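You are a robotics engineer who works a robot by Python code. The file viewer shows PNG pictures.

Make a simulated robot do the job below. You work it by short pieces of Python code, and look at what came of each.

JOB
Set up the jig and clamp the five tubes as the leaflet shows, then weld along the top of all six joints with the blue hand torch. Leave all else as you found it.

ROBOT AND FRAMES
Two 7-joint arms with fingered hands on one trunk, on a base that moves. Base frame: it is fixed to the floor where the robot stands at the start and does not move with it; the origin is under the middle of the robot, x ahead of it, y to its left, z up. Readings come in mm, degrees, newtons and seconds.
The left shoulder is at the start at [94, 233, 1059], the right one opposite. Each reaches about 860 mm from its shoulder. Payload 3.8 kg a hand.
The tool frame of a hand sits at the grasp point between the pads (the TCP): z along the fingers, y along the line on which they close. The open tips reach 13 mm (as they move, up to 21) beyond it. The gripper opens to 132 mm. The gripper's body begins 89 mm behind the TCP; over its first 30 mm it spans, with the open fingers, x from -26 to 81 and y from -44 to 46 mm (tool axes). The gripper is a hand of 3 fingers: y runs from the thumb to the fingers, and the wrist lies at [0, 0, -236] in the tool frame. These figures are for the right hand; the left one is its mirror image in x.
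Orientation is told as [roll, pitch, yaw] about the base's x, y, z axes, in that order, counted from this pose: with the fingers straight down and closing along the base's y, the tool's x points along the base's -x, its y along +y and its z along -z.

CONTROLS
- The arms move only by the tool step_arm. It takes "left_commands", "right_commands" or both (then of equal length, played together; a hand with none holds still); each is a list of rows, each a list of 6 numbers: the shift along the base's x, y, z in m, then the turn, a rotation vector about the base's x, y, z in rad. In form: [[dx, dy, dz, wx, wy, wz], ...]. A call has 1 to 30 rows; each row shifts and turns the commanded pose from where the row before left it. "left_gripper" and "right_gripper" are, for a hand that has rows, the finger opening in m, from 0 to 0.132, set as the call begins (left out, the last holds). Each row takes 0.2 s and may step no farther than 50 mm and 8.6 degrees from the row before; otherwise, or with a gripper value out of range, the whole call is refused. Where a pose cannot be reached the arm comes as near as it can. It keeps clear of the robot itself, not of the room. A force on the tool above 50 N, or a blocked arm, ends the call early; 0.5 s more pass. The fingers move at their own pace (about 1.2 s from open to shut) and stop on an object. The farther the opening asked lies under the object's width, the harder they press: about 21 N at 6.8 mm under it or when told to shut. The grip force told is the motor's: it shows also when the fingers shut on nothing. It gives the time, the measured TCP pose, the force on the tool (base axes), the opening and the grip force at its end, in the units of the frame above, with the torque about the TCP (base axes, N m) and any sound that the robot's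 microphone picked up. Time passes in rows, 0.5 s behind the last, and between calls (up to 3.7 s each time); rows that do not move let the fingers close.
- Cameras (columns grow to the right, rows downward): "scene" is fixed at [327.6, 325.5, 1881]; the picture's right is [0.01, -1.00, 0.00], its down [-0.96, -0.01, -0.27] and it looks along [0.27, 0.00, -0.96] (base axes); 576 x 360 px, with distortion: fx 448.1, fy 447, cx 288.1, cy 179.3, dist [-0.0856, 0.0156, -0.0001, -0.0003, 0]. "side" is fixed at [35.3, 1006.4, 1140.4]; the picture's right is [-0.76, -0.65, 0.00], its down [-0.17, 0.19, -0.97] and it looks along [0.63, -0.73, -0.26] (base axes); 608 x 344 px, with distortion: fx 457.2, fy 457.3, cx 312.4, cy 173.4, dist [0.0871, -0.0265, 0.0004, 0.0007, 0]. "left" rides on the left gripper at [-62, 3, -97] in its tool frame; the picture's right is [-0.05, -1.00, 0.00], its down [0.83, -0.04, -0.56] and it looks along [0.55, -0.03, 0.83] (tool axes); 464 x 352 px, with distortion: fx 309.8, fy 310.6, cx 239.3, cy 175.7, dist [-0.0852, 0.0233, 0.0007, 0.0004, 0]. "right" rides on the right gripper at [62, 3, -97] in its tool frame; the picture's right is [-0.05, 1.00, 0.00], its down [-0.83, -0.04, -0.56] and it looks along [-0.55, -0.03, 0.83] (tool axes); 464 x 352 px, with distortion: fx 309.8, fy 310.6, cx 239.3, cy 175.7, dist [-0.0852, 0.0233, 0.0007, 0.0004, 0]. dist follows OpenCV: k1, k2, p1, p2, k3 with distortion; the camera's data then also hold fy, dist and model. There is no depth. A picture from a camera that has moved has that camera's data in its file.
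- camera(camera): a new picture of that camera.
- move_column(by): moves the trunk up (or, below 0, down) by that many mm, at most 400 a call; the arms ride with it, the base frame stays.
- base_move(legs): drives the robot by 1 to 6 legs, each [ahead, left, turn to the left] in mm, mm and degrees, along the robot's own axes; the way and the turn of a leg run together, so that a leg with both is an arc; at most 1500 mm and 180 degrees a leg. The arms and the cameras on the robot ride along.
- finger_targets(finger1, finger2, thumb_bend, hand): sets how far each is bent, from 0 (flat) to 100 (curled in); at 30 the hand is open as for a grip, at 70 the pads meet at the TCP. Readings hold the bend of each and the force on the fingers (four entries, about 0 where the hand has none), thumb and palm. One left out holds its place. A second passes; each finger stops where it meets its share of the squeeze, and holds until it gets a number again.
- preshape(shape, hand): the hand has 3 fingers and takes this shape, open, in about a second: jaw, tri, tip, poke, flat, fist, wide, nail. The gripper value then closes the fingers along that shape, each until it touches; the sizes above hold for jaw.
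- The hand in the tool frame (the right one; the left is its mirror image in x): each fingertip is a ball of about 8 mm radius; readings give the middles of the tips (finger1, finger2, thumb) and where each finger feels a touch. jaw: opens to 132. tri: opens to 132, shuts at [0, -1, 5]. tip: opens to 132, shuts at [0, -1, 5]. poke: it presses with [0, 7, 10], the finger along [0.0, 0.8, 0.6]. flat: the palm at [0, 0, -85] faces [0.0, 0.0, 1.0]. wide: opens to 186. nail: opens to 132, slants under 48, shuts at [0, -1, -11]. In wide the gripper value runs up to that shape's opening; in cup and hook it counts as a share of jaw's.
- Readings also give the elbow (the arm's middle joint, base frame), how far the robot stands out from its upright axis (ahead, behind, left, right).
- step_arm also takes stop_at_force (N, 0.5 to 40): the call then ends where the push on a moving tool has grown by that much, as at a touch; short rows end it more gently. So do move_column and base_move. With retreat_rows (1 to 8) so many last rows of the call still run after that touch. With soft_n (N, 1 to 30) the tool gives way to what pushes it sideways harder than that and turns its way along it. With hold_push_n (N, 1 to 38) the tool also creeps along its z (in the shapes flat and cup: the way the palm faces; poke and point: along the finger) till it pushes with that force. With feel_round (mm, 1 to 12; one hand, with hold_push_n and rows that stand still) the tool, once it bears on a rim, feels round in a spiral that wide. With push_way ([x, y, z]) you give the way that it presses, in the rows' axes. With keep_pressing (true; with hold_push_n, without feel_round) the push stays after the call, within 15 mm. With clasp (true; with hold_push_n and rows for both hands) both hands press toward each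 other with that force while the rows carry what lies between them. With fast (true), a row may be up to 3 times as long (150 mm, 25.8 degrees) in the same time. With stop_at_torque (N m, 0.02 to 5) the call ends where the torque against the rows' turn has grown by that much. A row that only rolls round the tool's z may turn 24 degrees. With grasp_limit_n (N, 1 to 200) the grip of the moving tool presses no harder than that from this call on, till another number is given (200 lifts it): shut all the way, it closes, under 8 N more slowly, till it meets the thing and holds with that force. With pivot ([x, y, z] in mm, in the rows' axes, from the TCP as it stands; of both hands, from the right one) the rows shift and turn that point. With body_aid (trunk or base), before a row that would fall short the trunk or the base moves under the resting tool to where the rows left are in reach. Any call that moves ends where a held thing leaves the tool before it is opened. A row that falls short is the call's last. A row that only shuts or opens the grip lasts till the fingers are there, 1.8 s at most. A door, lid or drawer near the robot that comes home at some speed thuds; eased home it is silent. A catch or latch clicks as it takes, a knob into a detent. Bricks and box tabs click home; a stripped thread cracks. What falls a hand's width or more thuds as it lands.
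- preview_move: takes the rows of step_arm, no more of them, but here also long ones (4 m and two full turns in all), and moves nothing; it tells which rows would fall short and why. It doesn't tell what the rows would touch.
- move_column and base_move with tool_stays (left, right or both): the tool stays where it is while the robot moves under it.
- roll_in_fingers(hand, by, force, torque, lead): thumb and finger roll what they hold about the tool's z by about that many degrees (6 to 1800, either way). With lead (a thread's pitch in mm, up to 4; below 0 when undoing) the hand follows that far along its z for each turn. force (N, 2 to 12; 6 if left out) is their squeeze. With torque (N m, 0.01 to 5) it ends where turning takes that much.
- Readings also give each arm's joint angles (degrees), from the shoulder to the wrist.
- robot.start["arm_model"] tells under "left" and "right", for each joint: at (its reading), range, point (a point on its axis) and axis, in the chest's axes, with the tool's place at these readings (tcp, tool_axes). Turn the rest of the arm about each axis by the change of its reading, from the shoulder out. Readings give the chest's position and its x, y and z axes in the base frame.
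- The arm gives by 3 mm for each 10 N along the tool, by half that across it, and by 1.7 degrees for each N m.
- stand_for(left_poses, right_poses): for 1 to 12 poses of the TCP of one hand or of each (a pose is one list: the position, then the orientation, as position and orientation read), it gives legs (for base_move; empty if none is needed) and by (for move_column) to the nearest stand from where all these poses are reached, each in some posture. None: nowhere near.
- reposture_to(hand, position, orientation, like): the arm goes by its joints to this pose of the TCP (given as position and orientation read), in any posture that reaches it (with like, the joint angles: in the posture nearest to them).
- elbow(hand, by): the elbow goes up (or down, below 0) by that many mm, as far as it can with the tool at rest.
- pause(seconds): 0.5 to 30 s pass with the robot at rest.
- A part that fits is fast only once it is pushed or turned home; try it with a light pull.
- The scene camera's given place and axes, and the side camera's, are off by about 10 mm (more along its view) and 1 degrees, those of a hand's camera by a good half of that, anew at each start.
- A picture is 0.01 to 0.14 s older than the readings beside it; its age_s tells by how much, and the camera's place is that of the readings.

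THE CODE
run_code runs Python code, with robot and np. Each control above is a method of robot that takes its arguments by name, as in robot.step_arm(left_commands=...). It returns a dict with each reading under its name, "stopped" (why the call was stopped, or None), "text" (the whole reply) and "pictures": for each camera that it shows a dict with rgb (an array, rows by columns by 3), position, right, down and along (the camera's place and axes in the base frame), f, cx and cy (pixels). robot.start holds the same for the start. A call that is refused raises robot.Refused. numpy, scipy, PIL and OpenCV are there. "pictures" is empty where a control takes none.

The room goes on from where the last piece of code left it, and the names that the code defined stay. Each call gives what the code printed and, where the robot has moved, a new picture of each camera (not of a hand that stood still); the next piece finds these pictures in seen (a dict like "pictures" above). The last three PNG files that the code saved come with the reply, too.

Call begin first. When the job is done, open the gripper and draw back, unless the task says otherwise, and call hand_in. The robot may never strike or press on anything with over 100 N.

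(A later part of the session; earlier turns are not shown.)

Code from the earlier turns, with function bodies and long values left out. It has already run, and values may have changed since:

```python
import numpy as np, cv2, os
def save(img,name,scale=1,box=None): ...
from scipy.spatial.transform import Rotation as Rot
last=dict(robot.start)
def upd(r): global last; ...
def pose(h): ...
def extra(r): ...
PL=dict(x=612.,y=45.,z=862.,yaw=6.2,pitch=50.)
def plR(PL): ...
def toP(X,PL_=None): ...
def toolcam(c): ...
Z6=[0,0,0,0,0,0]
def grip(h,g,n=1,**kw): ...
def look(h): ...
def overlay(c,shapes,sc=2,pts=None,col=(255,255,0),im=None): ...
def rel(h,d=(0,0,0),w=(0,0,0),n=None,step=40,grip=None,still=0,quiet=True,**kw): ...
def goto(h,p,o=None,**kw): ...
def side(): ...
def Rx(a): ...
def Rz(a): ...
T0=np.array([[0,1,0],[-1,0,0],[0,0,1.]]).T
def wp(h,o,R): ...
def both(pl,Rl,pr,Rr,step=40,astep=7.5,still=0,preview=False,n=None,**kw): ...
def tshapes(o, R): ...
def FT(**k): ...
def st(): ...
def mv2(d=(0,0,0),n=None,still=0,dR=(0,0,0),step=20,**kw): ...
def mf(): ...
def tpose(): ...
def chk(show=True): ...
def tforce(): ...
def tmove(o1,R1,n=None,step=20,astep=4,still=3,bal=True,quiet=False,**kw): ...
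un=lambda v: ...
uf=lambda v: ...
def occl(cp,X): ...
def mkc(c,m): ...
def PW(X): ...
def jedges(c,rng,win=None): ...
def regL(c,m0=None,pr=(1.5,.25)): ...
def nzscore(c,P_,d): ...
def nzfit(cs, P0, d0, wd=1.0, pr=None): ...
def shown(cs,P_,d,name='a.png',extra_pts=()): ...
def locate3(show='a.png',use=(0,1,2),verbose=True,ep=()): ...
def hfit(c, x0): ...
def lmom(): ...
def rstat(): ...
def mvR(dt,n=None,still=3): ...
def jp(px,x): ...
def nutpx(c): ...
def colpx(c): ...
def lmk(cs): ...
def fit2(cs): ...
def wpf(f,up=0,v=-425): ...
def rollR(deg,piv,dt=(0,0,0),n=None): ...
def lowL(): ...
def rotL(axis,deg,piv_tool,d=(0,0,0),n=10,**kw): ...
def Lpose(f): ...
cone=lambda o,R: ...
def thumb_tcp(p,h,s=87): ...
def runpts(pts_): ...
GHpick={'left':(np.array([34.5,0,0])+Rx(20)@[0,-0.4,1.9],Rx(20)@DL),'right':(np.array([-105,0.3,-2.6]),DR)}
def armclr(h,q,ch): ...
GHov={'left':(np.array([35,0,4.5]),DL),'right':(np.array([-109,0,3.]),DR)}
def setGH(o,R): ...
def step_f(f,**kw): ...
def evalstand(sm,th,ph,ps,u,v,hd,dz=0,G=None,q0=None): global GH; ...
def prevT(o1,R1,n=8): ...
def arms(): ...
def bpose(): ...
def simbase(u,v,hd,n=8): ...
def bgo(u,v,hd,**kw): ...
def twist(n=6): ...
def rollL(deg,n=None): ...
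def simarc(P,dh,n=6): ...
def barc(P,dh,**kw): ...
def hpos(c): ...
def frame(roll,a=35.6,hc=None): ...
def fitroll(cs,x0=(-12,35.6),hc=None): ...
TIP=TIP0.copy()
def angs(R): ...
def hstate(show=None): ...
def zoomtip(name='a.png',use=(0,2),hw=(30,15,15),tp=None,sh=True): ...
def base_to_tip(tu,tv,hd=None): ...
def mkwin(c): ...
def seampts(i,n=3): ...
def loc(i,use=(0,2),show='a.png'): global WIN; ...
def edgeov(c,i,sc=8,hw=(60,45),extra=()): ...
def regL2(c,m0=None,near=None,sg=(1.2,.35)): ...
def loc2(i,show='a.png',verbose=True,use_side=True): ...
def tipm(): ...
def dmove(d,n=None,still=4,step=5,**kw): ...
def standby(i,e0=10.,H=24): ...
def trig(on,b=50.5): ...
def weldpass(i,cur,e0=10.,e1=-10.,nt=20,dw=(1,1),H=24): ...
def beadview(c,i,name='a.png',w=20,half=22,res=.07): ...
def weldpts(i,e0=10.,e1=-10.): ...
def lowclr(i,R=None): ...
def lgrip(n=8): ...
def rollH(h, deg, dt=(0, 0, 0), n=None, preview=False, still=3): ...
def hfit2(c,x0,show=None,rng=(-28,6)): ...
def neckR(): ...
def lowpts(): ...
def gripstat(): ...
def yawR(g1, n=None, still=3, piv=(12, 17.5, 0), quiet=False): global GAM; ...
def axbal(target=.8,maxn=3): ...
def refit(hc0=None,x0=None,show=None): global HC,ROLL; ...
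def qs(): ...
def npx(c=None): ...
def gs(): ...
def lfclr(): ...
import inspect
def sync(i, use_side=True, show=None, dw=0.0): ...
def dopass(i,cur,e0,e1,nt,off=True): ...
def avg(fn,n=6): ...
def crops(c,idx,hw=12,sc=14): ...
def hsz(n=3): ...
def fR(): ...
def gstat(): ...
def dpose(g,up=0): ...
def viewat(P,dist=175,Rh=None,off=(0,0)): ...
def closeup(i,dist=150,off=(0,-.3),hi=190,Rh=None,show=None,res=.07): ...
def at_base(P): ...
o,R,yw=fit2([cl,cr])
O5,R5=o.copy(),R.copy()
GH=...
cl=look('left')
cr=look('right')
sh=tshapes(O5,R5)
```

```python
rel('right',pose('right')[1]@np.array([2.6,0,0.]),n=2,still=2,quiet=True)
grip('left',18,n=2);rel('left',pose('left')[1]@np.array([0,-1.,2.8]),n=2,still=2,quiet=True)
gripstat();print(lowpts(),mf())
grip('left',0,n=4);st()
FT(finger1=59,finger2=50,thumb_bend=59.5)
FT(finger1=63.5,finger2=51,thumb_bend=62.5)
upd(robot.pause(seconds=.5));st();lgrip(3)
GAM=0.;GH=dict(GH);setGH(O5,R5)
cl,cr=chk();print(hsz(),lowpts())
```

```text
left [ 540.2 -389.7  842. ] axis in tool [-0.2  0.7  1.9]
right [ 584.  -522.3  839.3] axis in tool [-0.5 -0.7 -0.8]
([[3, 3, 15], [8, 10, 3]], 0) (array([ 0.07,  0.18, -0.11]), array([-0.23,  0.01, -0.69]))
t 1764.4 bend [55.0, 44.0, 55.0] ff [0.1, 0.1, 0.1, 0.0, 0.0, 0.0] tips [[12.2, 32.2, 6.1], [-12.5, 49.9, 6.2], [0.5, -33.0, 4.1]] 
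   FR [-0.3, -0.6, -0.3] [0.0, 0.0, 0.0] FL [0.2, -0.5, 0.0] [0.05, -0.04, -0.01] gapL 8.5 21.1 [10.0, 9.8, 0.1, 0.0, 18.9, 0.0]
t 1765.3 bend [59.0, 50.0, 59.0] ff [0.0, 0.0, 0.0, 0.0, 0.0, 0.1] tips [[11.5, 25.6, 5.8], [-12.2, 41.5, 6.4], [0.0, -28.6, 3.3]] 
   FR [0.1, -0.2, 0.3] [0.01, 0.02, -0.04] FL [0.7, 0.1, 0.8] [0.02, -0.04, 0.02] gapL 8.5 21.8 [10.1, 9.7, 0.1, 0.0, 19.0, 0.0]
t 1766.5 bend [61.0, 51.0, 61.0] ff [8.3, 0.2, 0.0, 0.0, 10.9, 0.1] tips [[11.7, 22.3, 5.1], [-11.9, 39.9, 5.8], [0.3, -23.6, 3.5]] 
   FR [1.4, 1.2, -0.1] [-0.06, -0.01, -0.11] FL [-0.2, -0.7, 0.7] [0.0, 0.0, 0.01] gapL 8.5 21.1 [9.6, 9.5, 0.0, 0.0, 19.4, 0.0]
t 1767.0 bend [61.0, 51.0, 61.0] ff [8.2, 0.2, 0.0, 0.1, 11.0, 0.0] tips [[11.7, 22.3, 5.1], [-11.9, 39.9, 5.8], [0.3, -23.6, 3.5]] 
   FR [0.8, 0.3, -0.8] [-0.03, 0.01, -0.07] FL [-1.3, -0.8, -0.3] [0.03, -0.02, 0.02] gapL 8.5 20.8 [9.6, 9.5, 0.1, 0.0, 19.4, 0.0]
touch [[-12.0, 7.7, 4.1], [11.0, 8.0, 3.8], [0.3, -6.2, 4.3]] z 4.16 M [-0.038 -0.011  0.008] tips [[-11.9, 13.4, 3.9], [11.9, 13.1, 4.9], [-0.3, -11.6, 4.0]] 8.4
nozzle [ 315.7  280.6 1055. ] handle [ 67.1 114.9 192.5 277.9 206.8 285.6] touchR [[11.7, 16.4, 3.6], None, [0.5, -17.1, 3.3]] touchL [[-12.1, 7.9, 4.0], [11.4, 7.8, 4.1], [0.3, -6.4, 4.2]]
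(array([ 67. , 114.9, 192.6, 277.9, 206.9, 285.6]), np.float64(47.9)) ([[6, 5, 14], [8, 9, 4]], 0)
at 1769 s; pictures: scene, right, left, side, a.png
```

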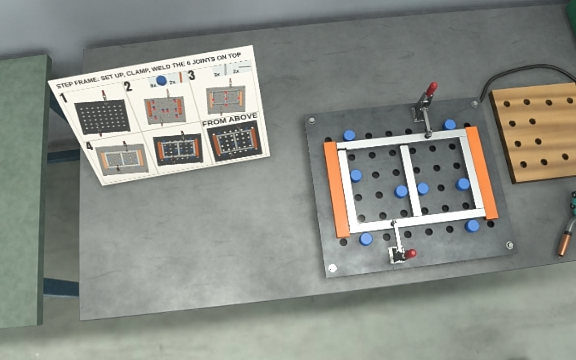

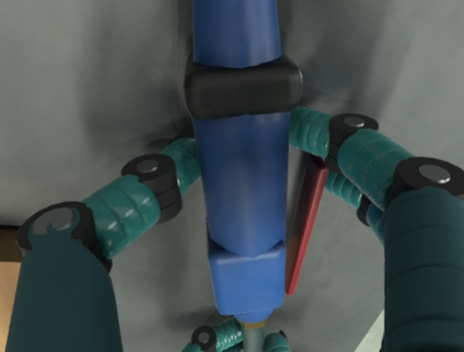

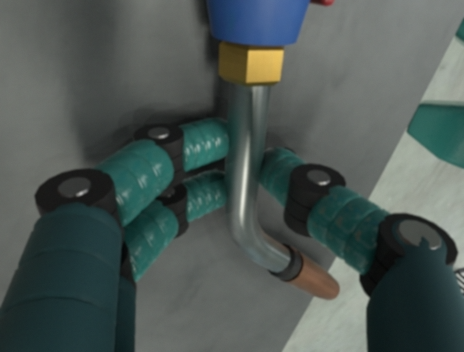

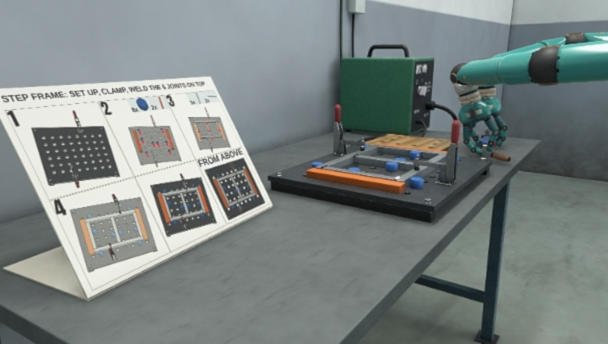

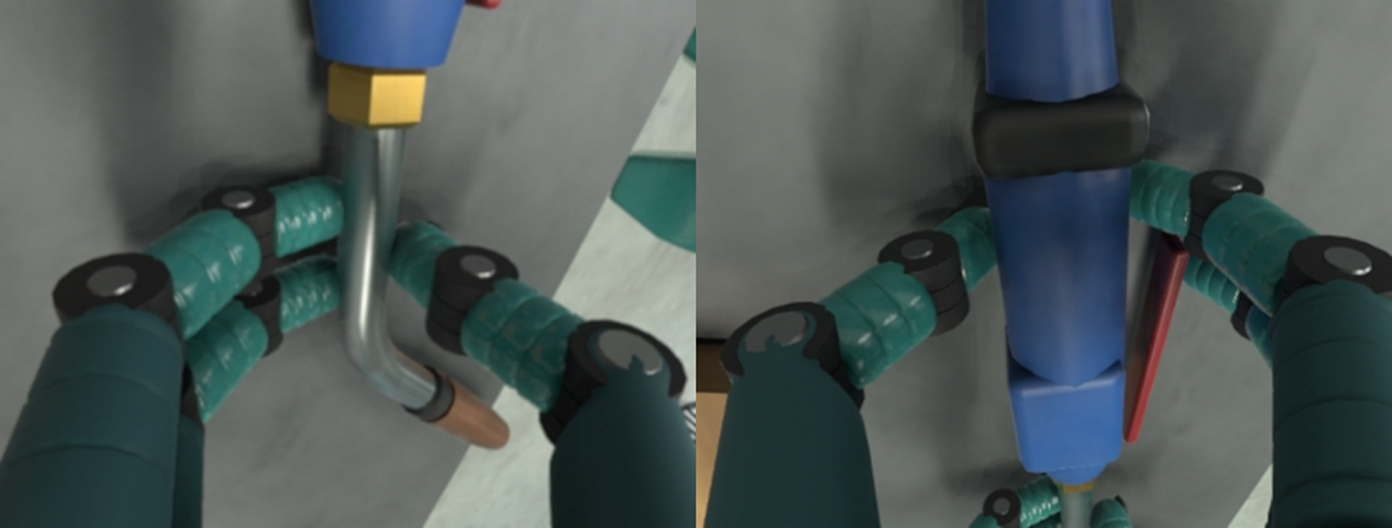

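```python
mv2([0,0,20],n=7,still=4);rstat();print(hsz(),lowpts(),tipm().round(1))
r=upd(robot.step_arm(right_commands=[Z6]*8,right_gripper=0.));print(r['stopped'],extra(r));st()
upd(robot.pause(seconds=1));st();print(last['right_touch'],last['right_finger_gap'],last['right_finger_force'])
cl,cr=chk();print(hsz(),npx())
```

```text
FL [-1.3  0.6 -1.8] FR [ 0.6 -1.2 -4.5] ML(tool) [-0.06  0.01  0.01] ff [9.0, 0.2, 0.0, 0.0, 10.8] [10.3, 9.7, 0.0, 0.0, 20.5] gapL 8.4 touch [[12.5, 17.1, 5.5], None, [-0.7, -17.2, 3.0]]
(array([ 66.7, 114.6, 194.1, 279. , 206. , 285. ]), np.float64(47.9)) ([[26, 25, 35], [28, 30, 25]], 20) [-225.4 -332.2    3.2]
None 
t 1772.6 bend [65.0, 56.0, 64.0] ff [2.9, 0.0, 0.0, 0.0, 4.6, 0.1] tips [[11.2, 15.2, 5.4], [-11.9, 31.4, 4.1], [0.3, -16.9, 1.9]] 
   FR [-1.0, -2.2, 4.4] [-0.01, -0.01, 0.0] FL [0.2, 1.0, -5.6] [0.09, 0.01, 0.04] gapL 8.0 21.3 [10.9, 10.1, 0.0, 0.1, 19.2, 0.0]
t 1773.7 bend [65.0, 56.0, 64.0] ff [2.9, 0.0, 0.0, 0.0, 4.5, 0.1] tips [[11.2, 15.2, 5.4], [-11.9, 31.4, 4.1], [0.3, -16.9, 1.9]] 
   FR [0.0, -0.9, 5.0] [0.02, -0.01, 0.0] FL [0.1, 1.2, -5.2] [0.07, 0.04, 0.0] gapL 8.0 21.1 [10.9, 10.1, 0.0, 0.0, 19.3, 0.1]
[[9.5, 13.4, 10.7], None, [-1.0, -11.8, 8.6]] 27.9 5.2
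nozzle [ 323.4  293.9 1200. ] handle [ 48.8  89.1 200.7 269.8 207.8 279.3] touchR [[9.5, 13.4, 10.7], None, [-1.0, -11.8, 8.6]] touchL [[-11.3, 7.3, 4.4], [10.8, 7.1, 4.7], [0.0, -6.2, 4.7]]
(array([ 48.7,  89.1, 200.7, 269.8, 207.7, 279.2]), np.float64(40.4)) [338.6 303.9]
at 1774 s; pictures: scene, right, left, side, a.png
```

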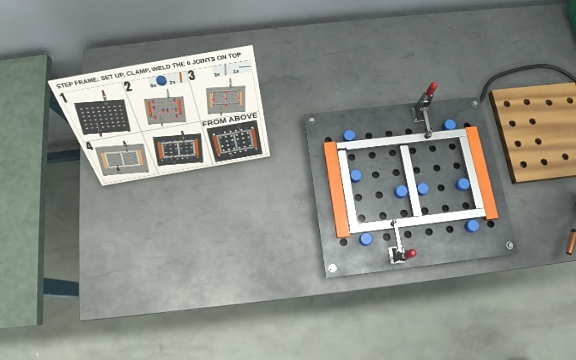

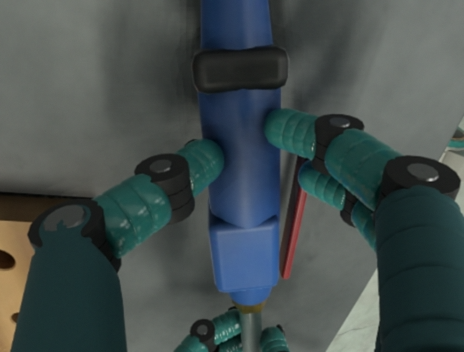

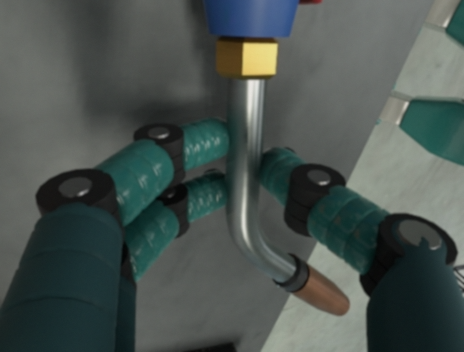

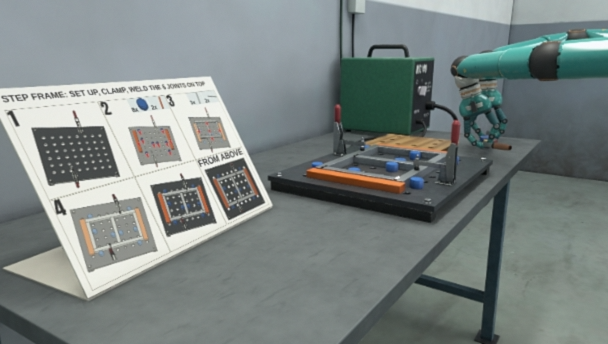

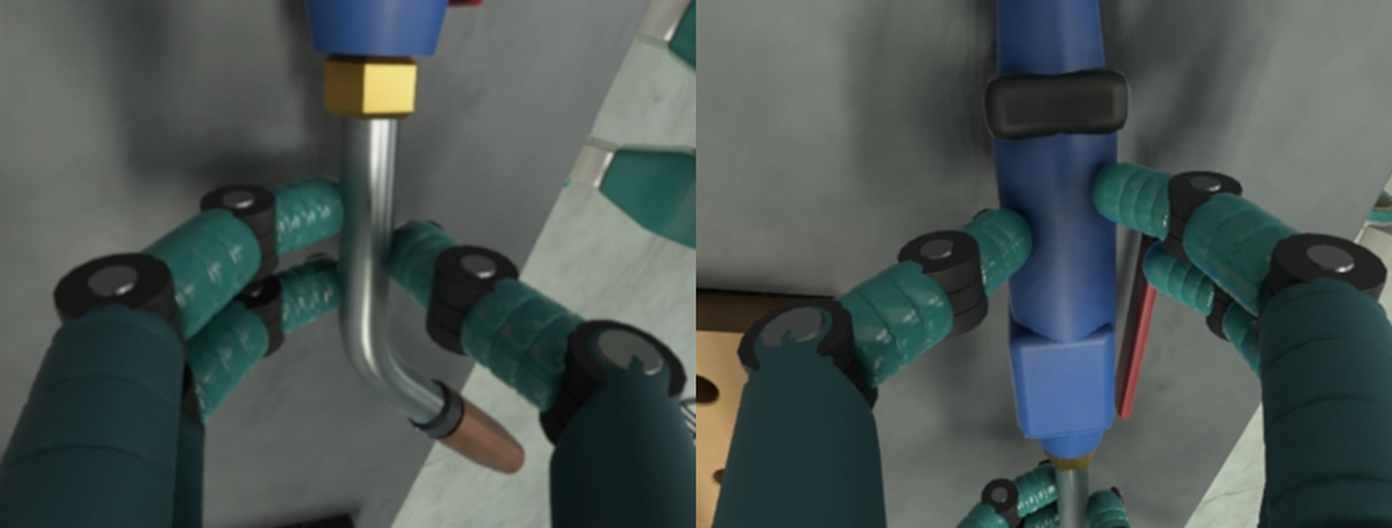

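```python
r=upd(robot.step_arm(right_commands=[[0,0,.003,0,0,0]]*3+[Z6]*4,right_gripper=.07));print(r['stopped'],extra(r),mf())
r=upd(robot.step_arm(left_commands=[[0,0,-.003,0,0,0]]*6+[Z6]*3));print(mf(),lowpts())
r=upd(robot.step_arm(left_commands=[[0,0,.001,0,0,0]]*3+[Z6]*3,left_gripper=.028));print(r['stopped'],extra(r));st()
o,R=O5.copy(),R5.copy()
GH=dict(GHov);both(*wp('left',o+[0,0,65],R),*wp('right',o+[0,0,65],R),step=15,still=2,left_gripper=.06,right_gripper=.1)
cl=look('left');cr=look('right');o,R,yw=fit2([cl,cr]);print(o,yw)
sh=tshapes(o,R);save(np.hstack([overlay(cl,sh,2),overlay(cr,sh,2)]),'a.png',1)
```

```text
None  (array([ 0.3 ,  0.15, -4.12]), array([-0.13, -0.15, -0.12]))
(array([-0.02,  0.19, -3.37]), array([ 0.36,  0.22, -0.06])) ([[7, 7, 16], [40, 39, 31]], 15)
None 
t 1778.3 bend [49.0, 48.0, 49.0] ff [0.0, 0.0, 0.0, 0.0, 0.0, 0.1] tips [[12.0, 42.9, 4.1], [-12.0, 43.7, 5.4], [0.2, -44.2, 4.3]] 
   FR [0.3, 0.0, -0.7] [-0.01, 0.0, 0.01] FL [0.3, 0.3, 0.2] [0.01, 0.01, 0.0] gapL 27.2 0.1 [0.2, 0.0, 0.0, 0.1, 0.0, 0.0]
err [1.4 0.8] None 
[-128.046 -456.311  -17.76 ] 11.927169219988352
at 1780 s; pictures: scene, right, left, side, a.png
```

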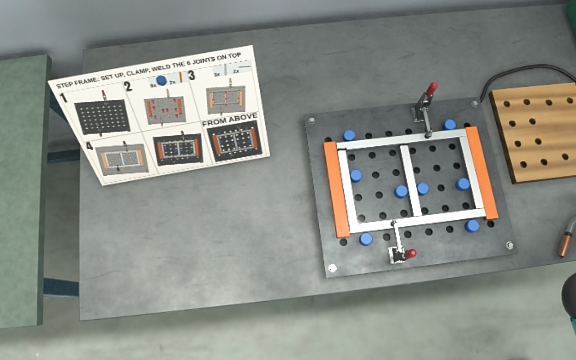

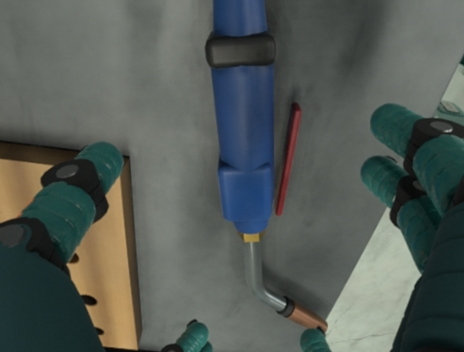

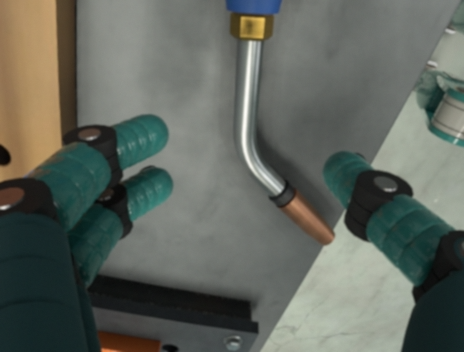

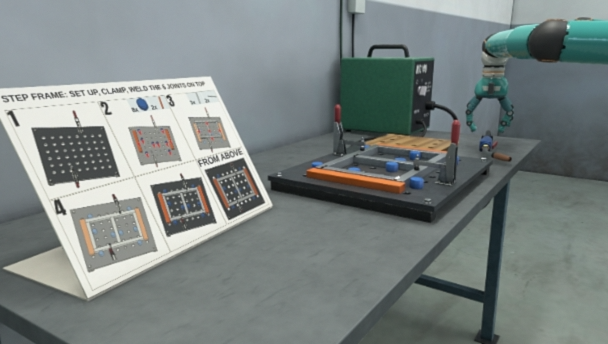

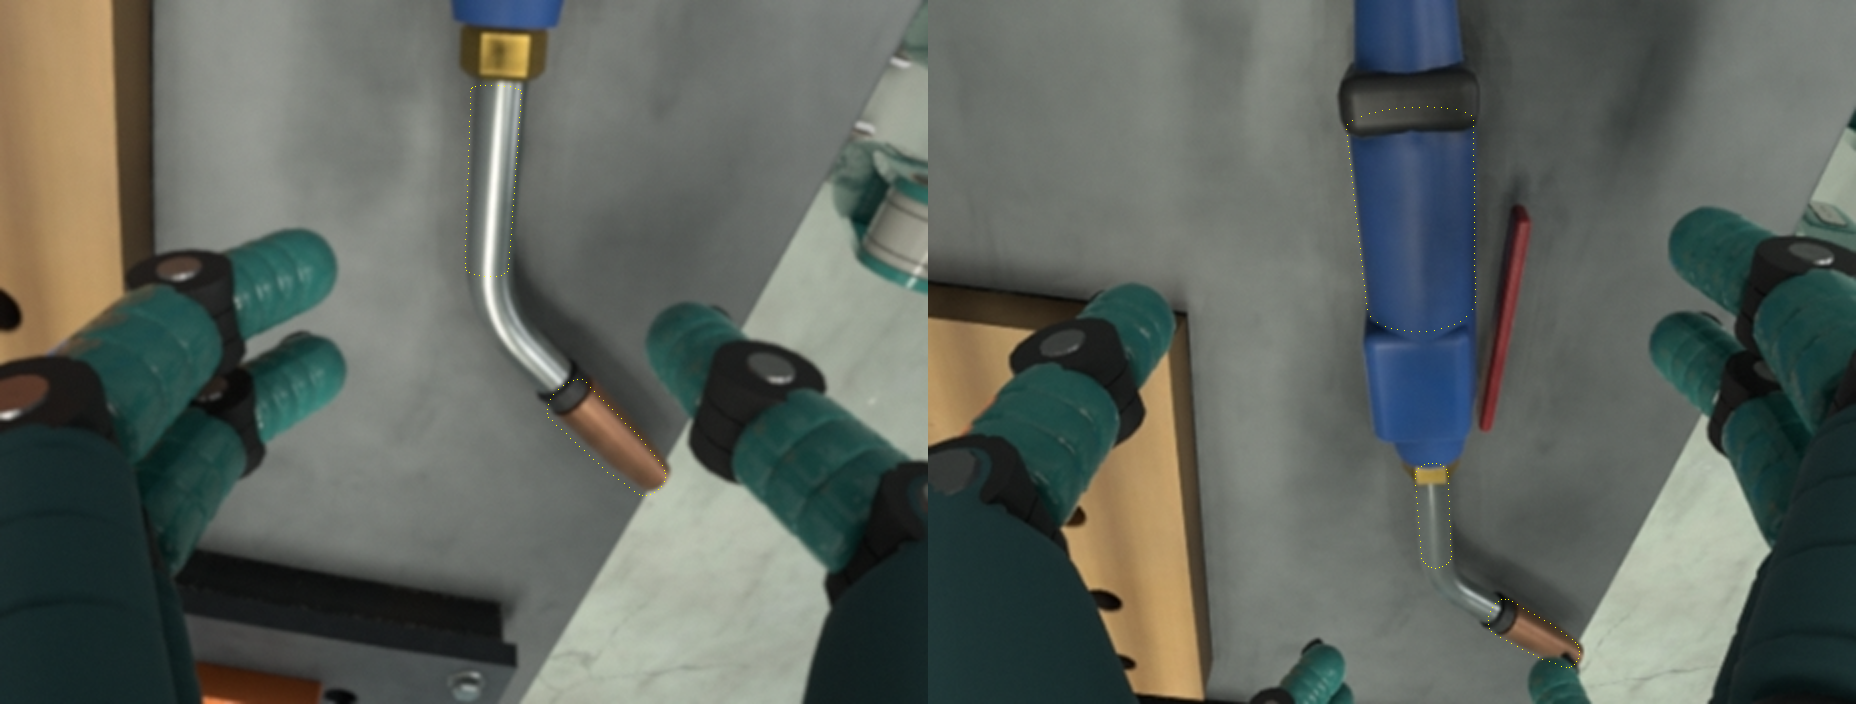

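```python
O5,R5=o.copy(),R.copy()
GH={'left':(GHpick['left'][0]+[0,0,-.2],GHpick['left'][1]),'right':(np.array([-104.5,0.5,-2.]),Rx(6)@GHpick['right'][1])}
r=upd(robot.step_arm(left_commands=[Z6]*3,right_commands=[Z6]*3,left_gripper=.022,right_gripper=.076));print(last['right_fingertips'])
for upz in (30,10):
    up=np.array([0,0,upz]);r=both(*wp('left',O5+up,R5),*wp('right',O5+[0,0,max(upz,15)],R5),step=10,astep=4,still=2)
def trim(h,o,R,tol=.7,n=3):
    for k in range(n):
        p,Rh=wp(h,o,R);e=p-pose(h)[0]
        if np.linalg.norm(e)<tol: break
        w=Rot.from_matrix(Rh@pose(h)[1].T).as_rotvec();m=max(2,int(np.linalg.norm(e)/3))
        upd(robot.step_arm(**{h+'_commands':[list(np.r_[e/1000*(.8 if k else 1),w*.7]/m)]*m+[Z6]*2},stop_at_force=4))
    print(h,'left over',(pose(h)[1].T@(wp(h,o,R)[0]-pose(h)[0])).round(1))
trim('left',O5+[0,0,1.2],R5,n=1);grip('left',18,n=2);trim('left',O5,R5)
gripstat();print(lowpts(),mf())
cl,cr=chk()
```

```text
[[12.3, 44.3, 5.3], [-12.0, 45.8, 5.5], [0.2, -46.8, 4.1]]
err [1.8 1.7] None 
err [2.  1.7] None 
left left over [-1.3 -0.8 -0.8]
left left over [ 1.  -0.5  0.2]
left [ 540.1 -390.1  841.5] axis in tool [ 1.  -0.9  1.9]
right [ 584.1 -520.9  854.4] axis in tool [-0.  -1.  14.4]
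([[3, 2, 16], [26, 25, 17]], 8) (array([0.37, 0.  , 0.05]), array([ 0.  , -0.16, -0.11]))
nozzle [ 318.8  277.9 1037. ] handle [ 48.6  91.7 194.1 270.3 204.8 276.3] touchR [[9.5, 13.4, 10.7], None, [-1.0, -11.8, 8.6]] touchL [[-11.9, 9.2, 3.2], [11.2, 6.9, 4.2], [0.5, -5.6, 3.5]]
at 1789 s; pictures: scene, right, left, side, a.png
```

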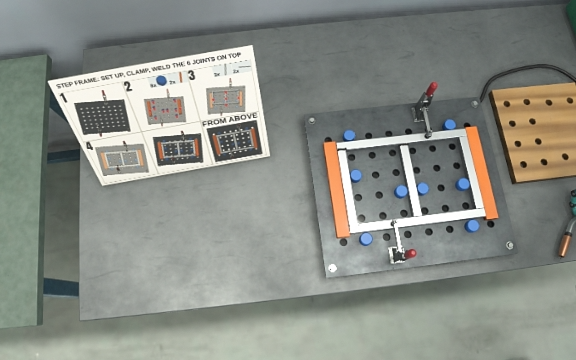

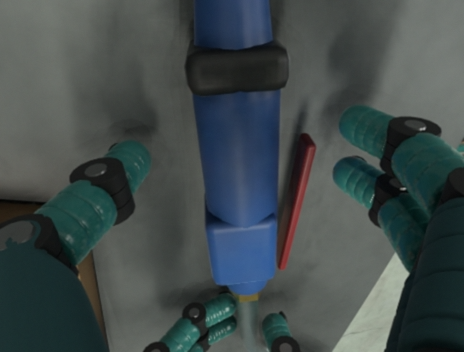

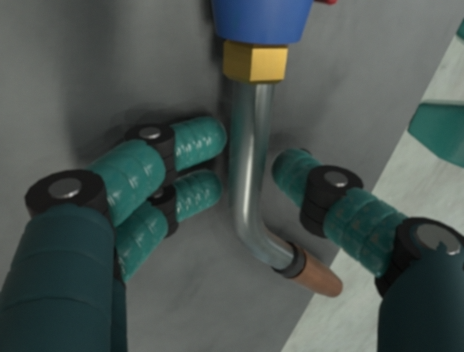

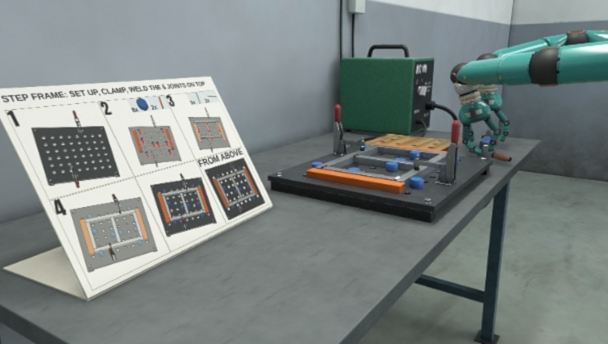

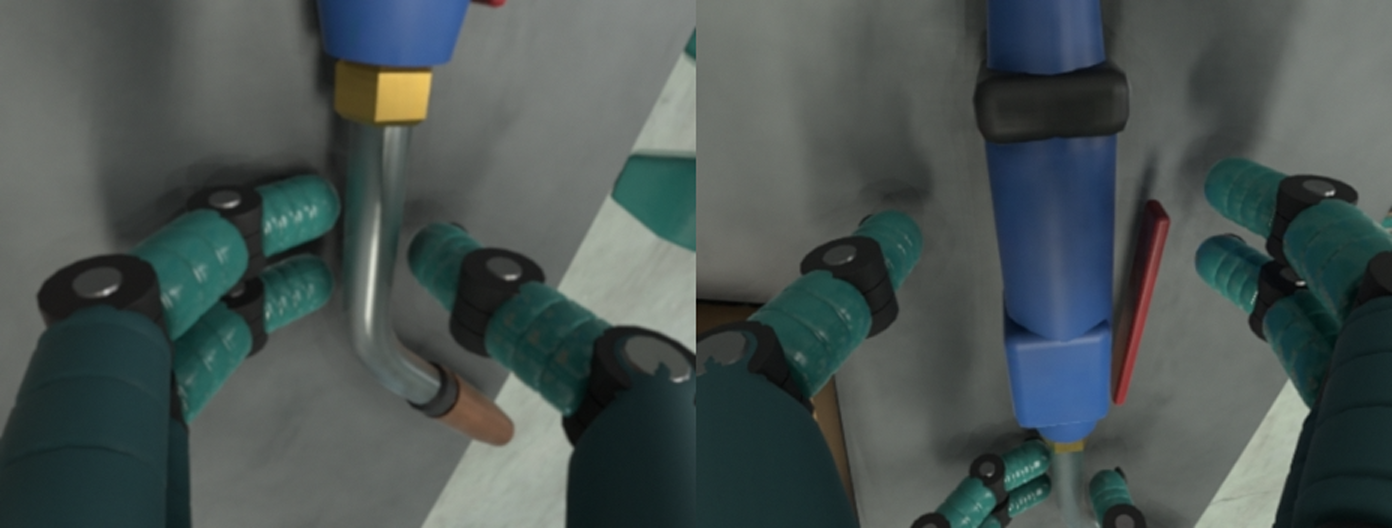

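```python
rel('left',[0,0,-1.],n=1,still=2);gripstat()
grip('left',0,n=5);lgrip(2)
p,Rh=pose('left');GH['left']=(R5.T@(toP(p)-O5),R5.T@plR(PL).T@Rh)
piv=O5+R5@np.array([-148,0,-19.5]);Qp=Rot.from_rotvec(R5[:,1]*np.radians(-3.75)).as_matrix()
O7,R7=piv+Qp@(O5-piv),Qp@R5;print(O7,O7+R7@TIP)
goto('left',*wp('left',O7,R7),step=2.5,still=3);print(mf())
trim('right',O7+[0,0,4],R7,n=1);trim('right',O7,R7)
print(lowpts(),mf())
cl=look('left');cr=look('right');sh=tshapes(O7,R7);save(np.hstack([overlay(cl,sh,2),overlay(cr,sh,2)]),'b.png',1);print(hsz())
```

```text
left [ 540.  -389.6  841. ] axis in tool [ 0.5 -1.2  1.5]
right [ 584.2 -521.   854.4] axis in tool [-0.1 -1.  14.4]
touch [[-12.6, 6.2, 3.9], [11.5, 5.5, 3.3], [0.2, -8.0, 3.2]] z 3.42 M [-0.031 -0.014  0.01 ] tips [[-12.4, 10.7, 5.1], [12.2, 11.3, 3.5], [0.5, -13.5, 3.1]] 11.2
[-127.717 -457.869   -8.122] [-226.906 -333.284    1.211]
left p [540.1, -390.0, 851.4] o [-19.8, 3.9, -70.7] F [0.7, -1.4, -2.8] M [-0.01, 0.01, 0.02] gap 11.3 gf 21.0 stop None t 1793.8
(array([ 0.19, -0.55,  0.28]), array([ 0.08,  0.19, -0.2 ]))
right left over [-2.   0.4 -1.2]
right left over [-0.4  0.1  0.1]
([[14, 17, 25], [12, 13, 3]], 7) (array([ 0.4 , -0.12, -3.18]), array([0.23, 0.44, 0.03]))
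(array([ 58.5, 107.8, 190.3, 278. , 202.9, 282.9]), np.float64(49.3))
at 1797 s; pictures: scene, right, left, side, b.png
```

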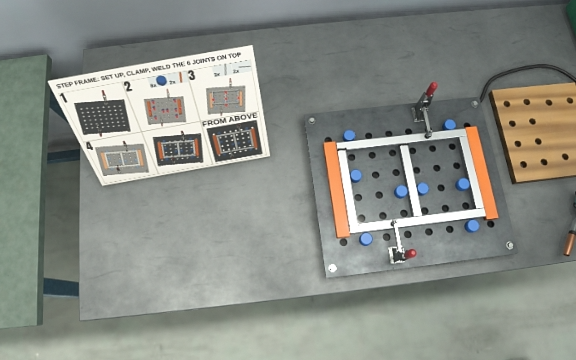

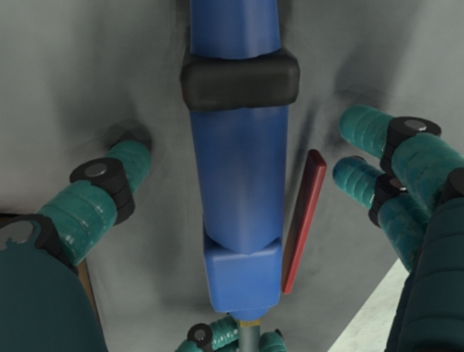

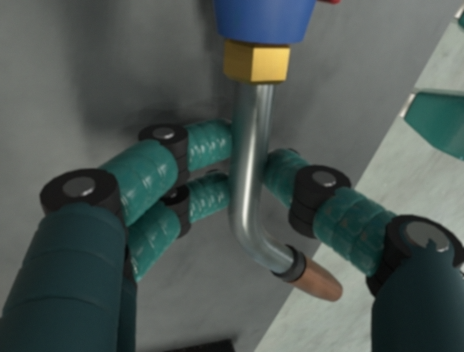

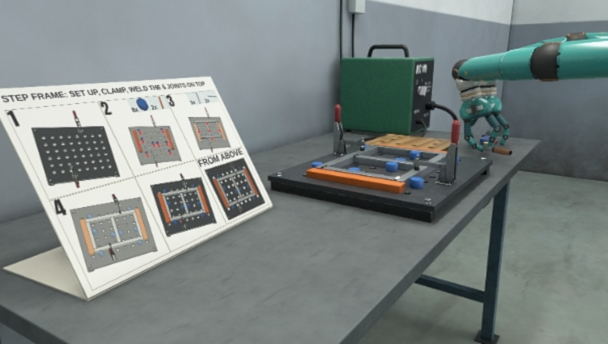

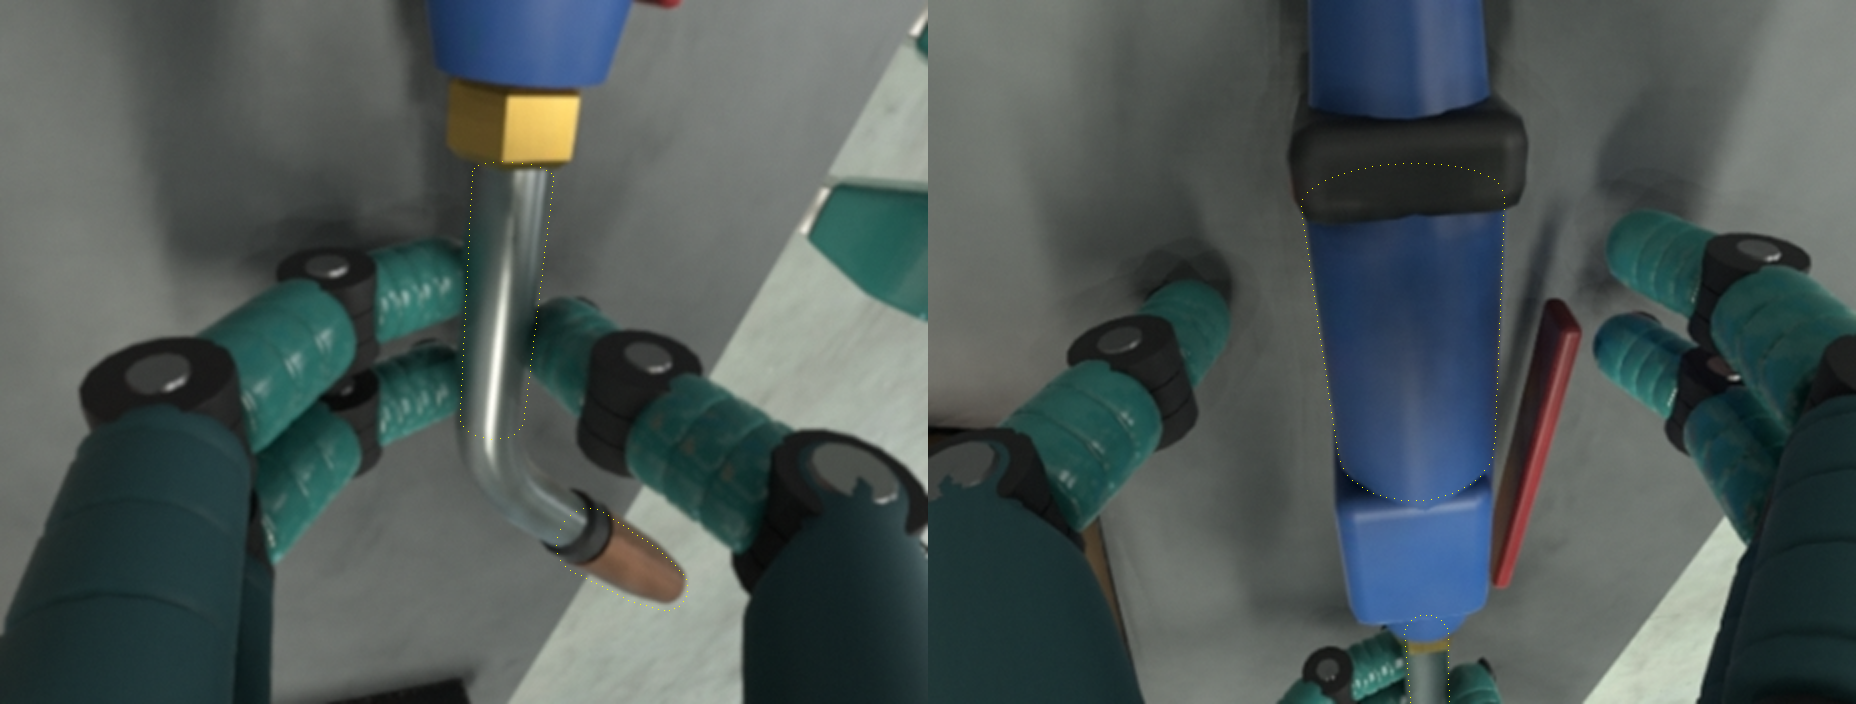

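```python
rel('right',pose('right')[1]@np.array([.7,0.5,0]),n=1,still=1)
r=grip('right',64,n=3);st()
r=grip('right',0,n=10);print(r['stopped'],extra(r));st()
upd(robot.pause(seconds=1));st();print(last['right_touch'],last['right_finger_gap'],last['right_finger_force'])
cl,cr=chk();print(hsz(),npx())
```

```text
t 1798.7 bend [51.0, 51.0, 51.0] ff [0.0, 0.0, 0.0, 0.1, 0.1, 0.0] tips [[11.9, 38.8, 4.5], [-12.0, 39.3, 4.7], [0.3, -41.6, 4.3]] 
   FR [0.0, 0.0, 0.5] [0.02, 0.02, -0.01] FL [0.1, -0.2, -3.4] [-0.02, 0.0, 0.02] gapL 11.3 20.9 [9.8, 9.0, 0.1, 0.1, 17.6, 0.1]
None heard: click
t 1802.1 bend [61.0, 57.0, 62.0] ff [12.1, 5.2, 0.0, 0.1, 18.8, 0.1] tips [[12.2, 23.9, 4.7], [-11.6, 29.9, 3.8], [-0.3, -20.7, 3.6]] 
   FR [1.9, 0.3, -0.7] [-0.03, 0.02, -0.1] FL [-0.5, -0.7, -3.3] [-0.01, 0.01, 0.02] gapL 11.0 20.8 [9.3, 8.8, 0.0, 0.0, 18.1, 0.0]
t 1803.1 bend [61.0, 57.0, 62.0] ff [12.2, 5.2, 0.1, 0.0, 18.8, 0.0] tips [[12.2, 23.9, 4.7], [-11.6, 29.9, 3.8], [-0.3, -20.7, 3.6]] 
   FR [0.8, 0.2, 0.5] [-0.01, 0.04, -0.07] FL [-1.7, -1.6, -2.5] [-0.01, -0.04, -0.02] gapL 11.0 20.7 [9.3, 8.8, 0.1, 0.0, 18.0, 0.1]
[[11.8, 17.8, 3.9], [-11.4, 23.6, 3.8], [0.2, -16.1, 2.4]] 33.7 21.6
nozzle [ 316.9  282.4 1008. ] handle [ 59.7 109.8 198.9 287.  206.5 292.3] touchR [[11.8, 17.8, 3.9], [-11.4, 23.6, 3.8], [0.2, -16.1, 2.4]] touchL [[-11.8, 5.5, 3.7], [12.8, 5.9, 2.9], [0.1, -8.6, 2.2]]
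(array([ 59.7, 109.8, 199. , 287. , 206.5, 292.2]), np.float64(50.1)) [329.7 290. ]
at 1803 s; pictures: scene, right, side, a.png
```

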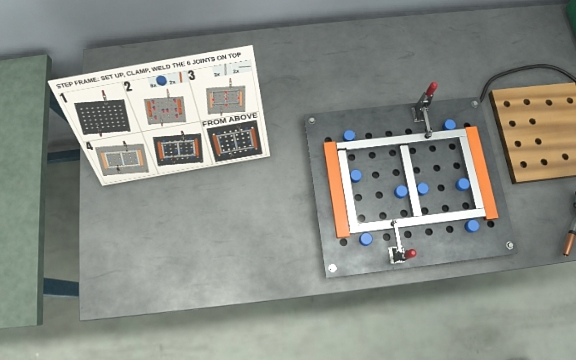

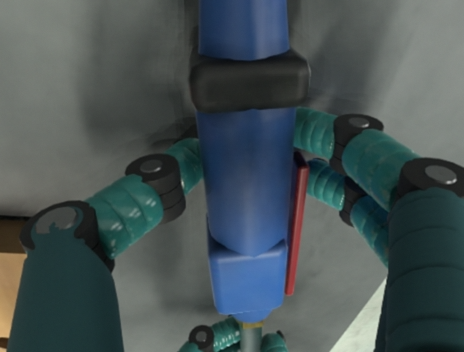

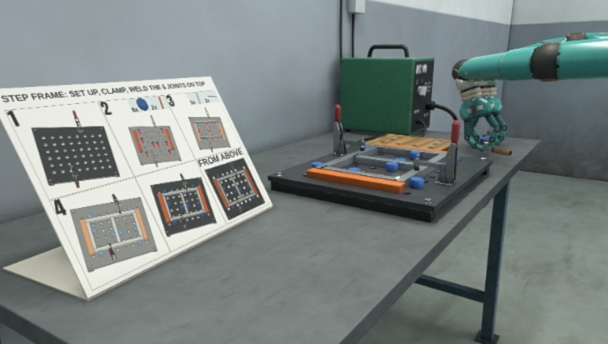

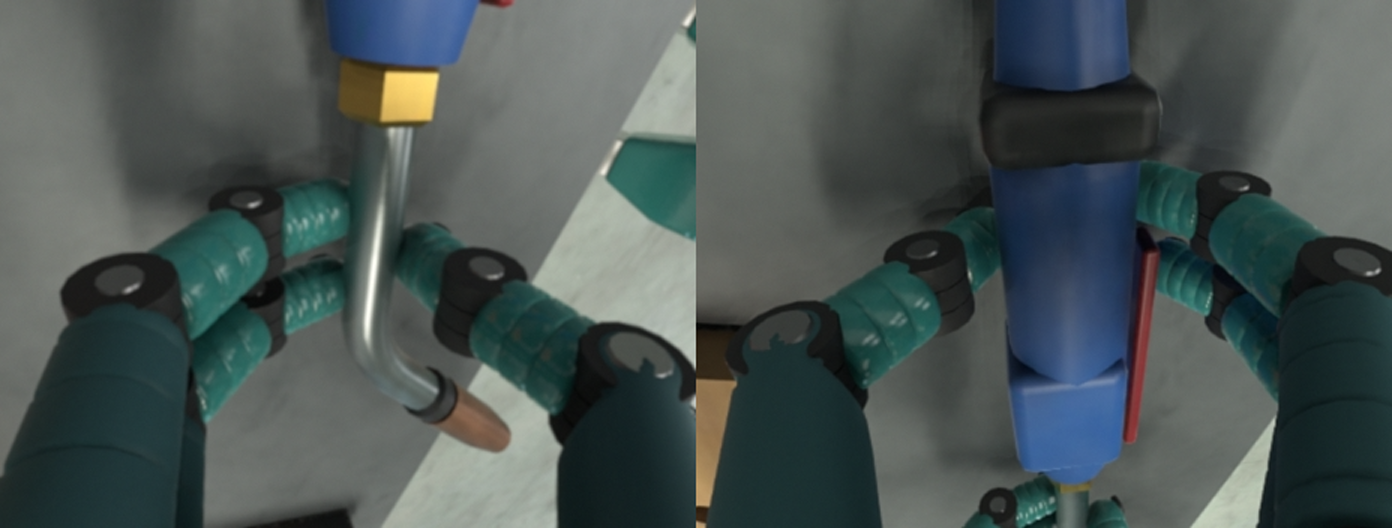

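```python
GH=dict(GH);setGH(O7,R7);NK=np.array([0,-1.2,2.5]);HC=np.array([1.5,-2.5])
mv2([0,0,20],n=7,still=4);rstat();gstat()
def okgrip(): return last['right_finger forces'][4]>9 and last['left_finger_gap']>7.5
for f in (0.1,0.2,0.3,0.4):
    o1,R1=wpf(f,v=-445,up=20);r=tmove(o1,R1,step=8,astep=2);gstat()
    if r['stopped'] or not okgrip():break
cl,cr=chk();twist(3)
```

```text
FL [-2.1  0.8 -1.8] FR [ 0.4 -1.  -4.3] ML(tool) [-0.02 -0.    0.01] ff [12.5, 4.7, 0.0, 0.0, 18.6] [9.3, 8.8, 0.0, 0.0, 18.4] gapL 11.0 touch [[12.0, 18.5, 4.3], [-10.2, 23.5, 3.7], [-0.2, -15.7, 3.0]]
   npx [329.5 290.4] hsz (array([ 59.5, 109.4, 198.6, 286.2, 205.5, 291.4]), np.float64(49.9)) FRtool [-0.4 -1.4  4.2] bend [61.0, 57.0, 62.0] touchL [4.  2.7 2.9]
o [-134.5 -444.9   35.8] tip [-215.9 -309.1   16.9] rel [1.3 0.4 0.1] FL [-1.8  0.9 -1.3] FR [ 1.9 -0.3 -6.1] sum [ 0.4 -0.4 -7.5] None  [13.6, 4.6, 0.1, 0.1, 18.9] [9.7, 8.9, 0.0, 0.1, 19.1]
   npx [331.2 291.3] hsz (array([ 58.6, 108.6, 199.1, 286.1, 206.9, 290.1]), np.float64(50.0)) FRtool [-1.8 -0.9  6.1] bend [61.0, 57.0, 62.0] touchL [3.6 2.4 2.8]
o [-127.9 -444.9   53.4] tip [-216.5 -318.    14.9] rel [ 0.8  1.  -0.1] FL [ 0.6  0.5 -0.8] FR [-0.2  1.8 -6.3] sum [-0.4 -0.8 -7.4] None  [14.2, 5.1, 0.0, 0.1, 18.3] [9.5, 9.2, 0.1, 0.0, 18.8]
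   npx [330.7 292.4] hsz (array([ 57.8, 107.8, 198.7, 285.6, 207.1, 292.5]), np.float64(50.0)) FRtool [0.2 1.1 6.5] bend [61.0, 57.0, 62.0] touchL [4.2 3.1 2.8]
o [-123.1 -445.6   70.7] tip [-215.8 -329.2   13.4] rel [ 1.4  2.4 -2.3] FL [ 0.4  0.8 -0.5] FR [ 1.1  2.3 -6.1] sum [-0.5 -0.4 -7.5] None  [14.7, 5.1, 0.1, 0.1, 18.1] [9.0, 9.3, 0.0, 0.0, 18.8]
   npx [330.4 293.4] hsz (array([ 57.8, 107.7, 199.2, 285.9, 209.3, 292.8]), np.float64(49.9)) FRtool [-1.1  1.7  6.3] bend [61.0, 57.0, 62.0] touchL [3.6 3.4 2.7]
o [-118.  -443.7   87.9] tip [-211.4 -339.3   11.6] rel [0.5 0.8 0.2] FL [-0.1  0.8 -0.3] FR [ 2.3  3.  -6.1] sum [-0.4 -0.5 -7.7] None  [15.0, 5.3, 0.0, 0.1, 17.8] [8.9, 9.4, 0.0, 0.0, 18.8]
   npx [330.6 292.2] hsz (array([ 58.5, 108.3, 200.6, 287.1, 196.2, 292.6]), np.float64(49.8)) FRtool [-2.3  2.3  6.4] bend [61.0, 57.0, 62.0] touchL [4.4 2.5 2.8]
nozzle [ 317.7  284.8 1035. ] handle [ 58.5 108.3 200.6 287.1 196.2 292.5] touchR [[11.7, 18.4, 4.5], [-10.9, 25.4, 4.2], [-0.2, -15.0, 2.8]] touchL [[-11.6, 6.1, 4.4], [12.0, 5.7, 2.5], [-0.1, -7.8, 2.8]]
twist L,R [-0.004  0.016] sum 0.013 +- 0.009
at 1814 s; pictures: scene, right, left, side, a.png
```

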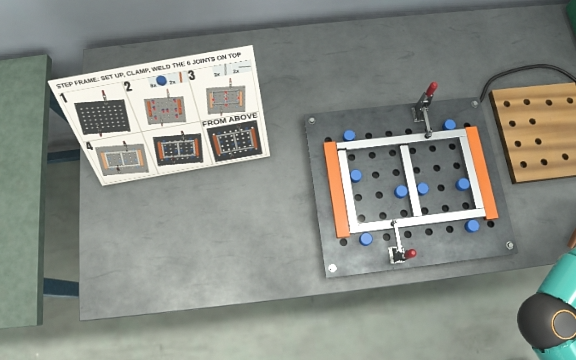

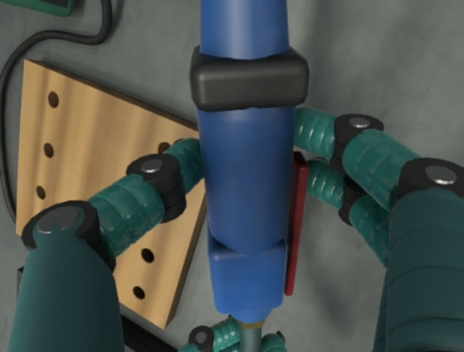

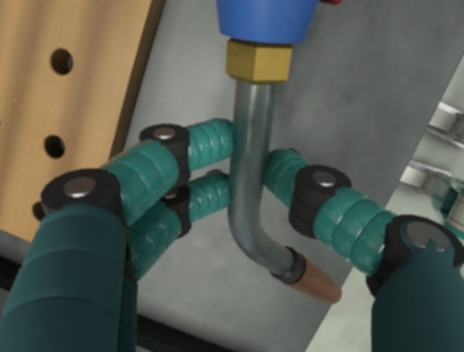

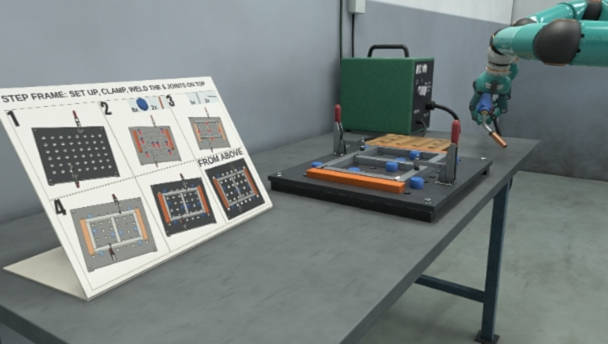

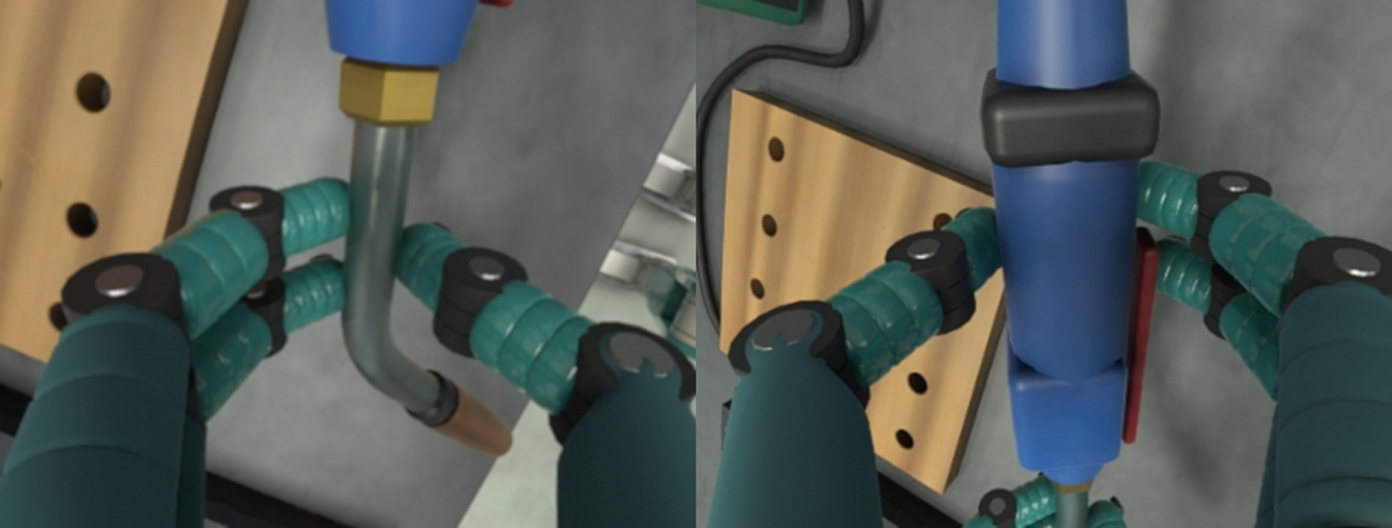

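```python
for f in (0.5,0.6,0.7,0.8):
    o1,R1=wpf(f,v=-445,up=22);r=tmove(o1,R1,step=8,astep=2);gstat()
    if r['stopped'] or not okgrip():break
cl,cr=chk();twist(3);arms();print(angs(tpose()[1]))
```

```text
o [-115.6 -446.   106. ] tip [-206.9 -354.8   12.3] rel [ 0.1  0.7 -0.1] FL [ 1.7 -0.3 -0.1] FR [ 1.1  4.5 -5.5] sum [-0.4 -0.5 -7.5] None  [15.3, 5.4, 0.0, 0.0, 17.3] [9.3, 9.2, 0.1, 0.1, 18.7]
   npx [331.7 293.1] hsz (array([ 58.5, 108.4, 200.6, 287.6, 206.2, 292.4]), np.float64(49.9)) FRtool [-1.1  3.9  6. ] bend [61.0, 57.0, 62.0] touchL [5.1 3.1 2.4]
o [-110.5 -444.7  124.9] tip [-194.5 -367.4   13.5] rel [ 2.  -0.8 -1.1] FL [ 2.6 -0.1 -0.4] FR [ 1.1  4.6 -4.7] sum [-0.  -0.2 -7.8] None  [15.3, 5.8, 0.1, 0.0, 16.7] [9.1, 9.6, 0.0, 0.0, 18.5]
   npx [331.2 293.7] hsz (array([ 58.5, 108.6, 200.4, 287.9, 207. , 293.8]), np.float64(50.1)) FRtool [-1.1  4.   5.2] bend [61.0, 56.0, 62.0] touchL [3.7 3.1 2.7]
o [-104.8 -444.3  137.2] tip [-181.3 -382.1   11.9] rel [ 0.2 -2.3  0.6] FL [ 2.2 -0.  -0.4] FR [ 2.   5.4 -3.7] sum [-0.5 -0.9 -7.9] None  [15.5, 5.8, 0.0, 0.1, 16.4] [9.4, 9.7, 0.0, 0.0, 18.5]
   npx [331.3 294.7] hsz (array([ 58.2, 108.3, 201.3, 288.3, 206.8, 293.7]), np.float64(50.1)) FRtool [-2.   5.   4.3] bend [61.0, 56.0, 62.0] touchL [3.5 3.5 2.6]
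o [-101.7 -445.3  151. ] tip [-165.2 -397.4   12.7] rel [ 1.2 -1.5 -0.2] FL [ 3.4 -0.6 -0.1] FR [ 1.8  5.8 -2.6] sum [-0.8 -0.5 -7.8] None  [15.6, 5.8, 0.1, 0.0, 16.4] [9.4, 9.8, 0.0, 0.0, 18.5]
   npx [331.7 295.3] hsz (array([ 58.7, 108.9, 201.4, 288.9, 207.1, 294. ]), np.float64(50.2)) FRtool [-1.8  5.4  3.2] bend [61.0, 56.0, 62.0] touchL [3.8 3.2 2.1]
nozzle [ 317.2  287.6 1029. ] handle [ 58.7 108.9 201.4 288.8 207.1 294. ] touchR [[12.4, 19.4, 3.1], [-10.8, 24.9, 3.4], [-0.2, -15.3, 2.4]] touchL [[-12.6, 6.3, 3.8], [12.0, 5.6, 3.2], [0.1, -8.0, 2.1]]
twist L,R [0.01  0.085] sum 0.095 +- 0.005
   qL [98.8, 61.2, -68.9, 120.2, 45.5, -62.6, 126.0] qR [139.4, 44.0, -103.2, 106.2, 57.2, -81.7, -120.6] armclr [186, 507] elbows [-354.  -49.  276.] [-337. -746.  437.] clr [360. 470. 387.]
[49.  26.5 -7.1]
at 1823 s; pictures: scene, right, left, side, a.png
```

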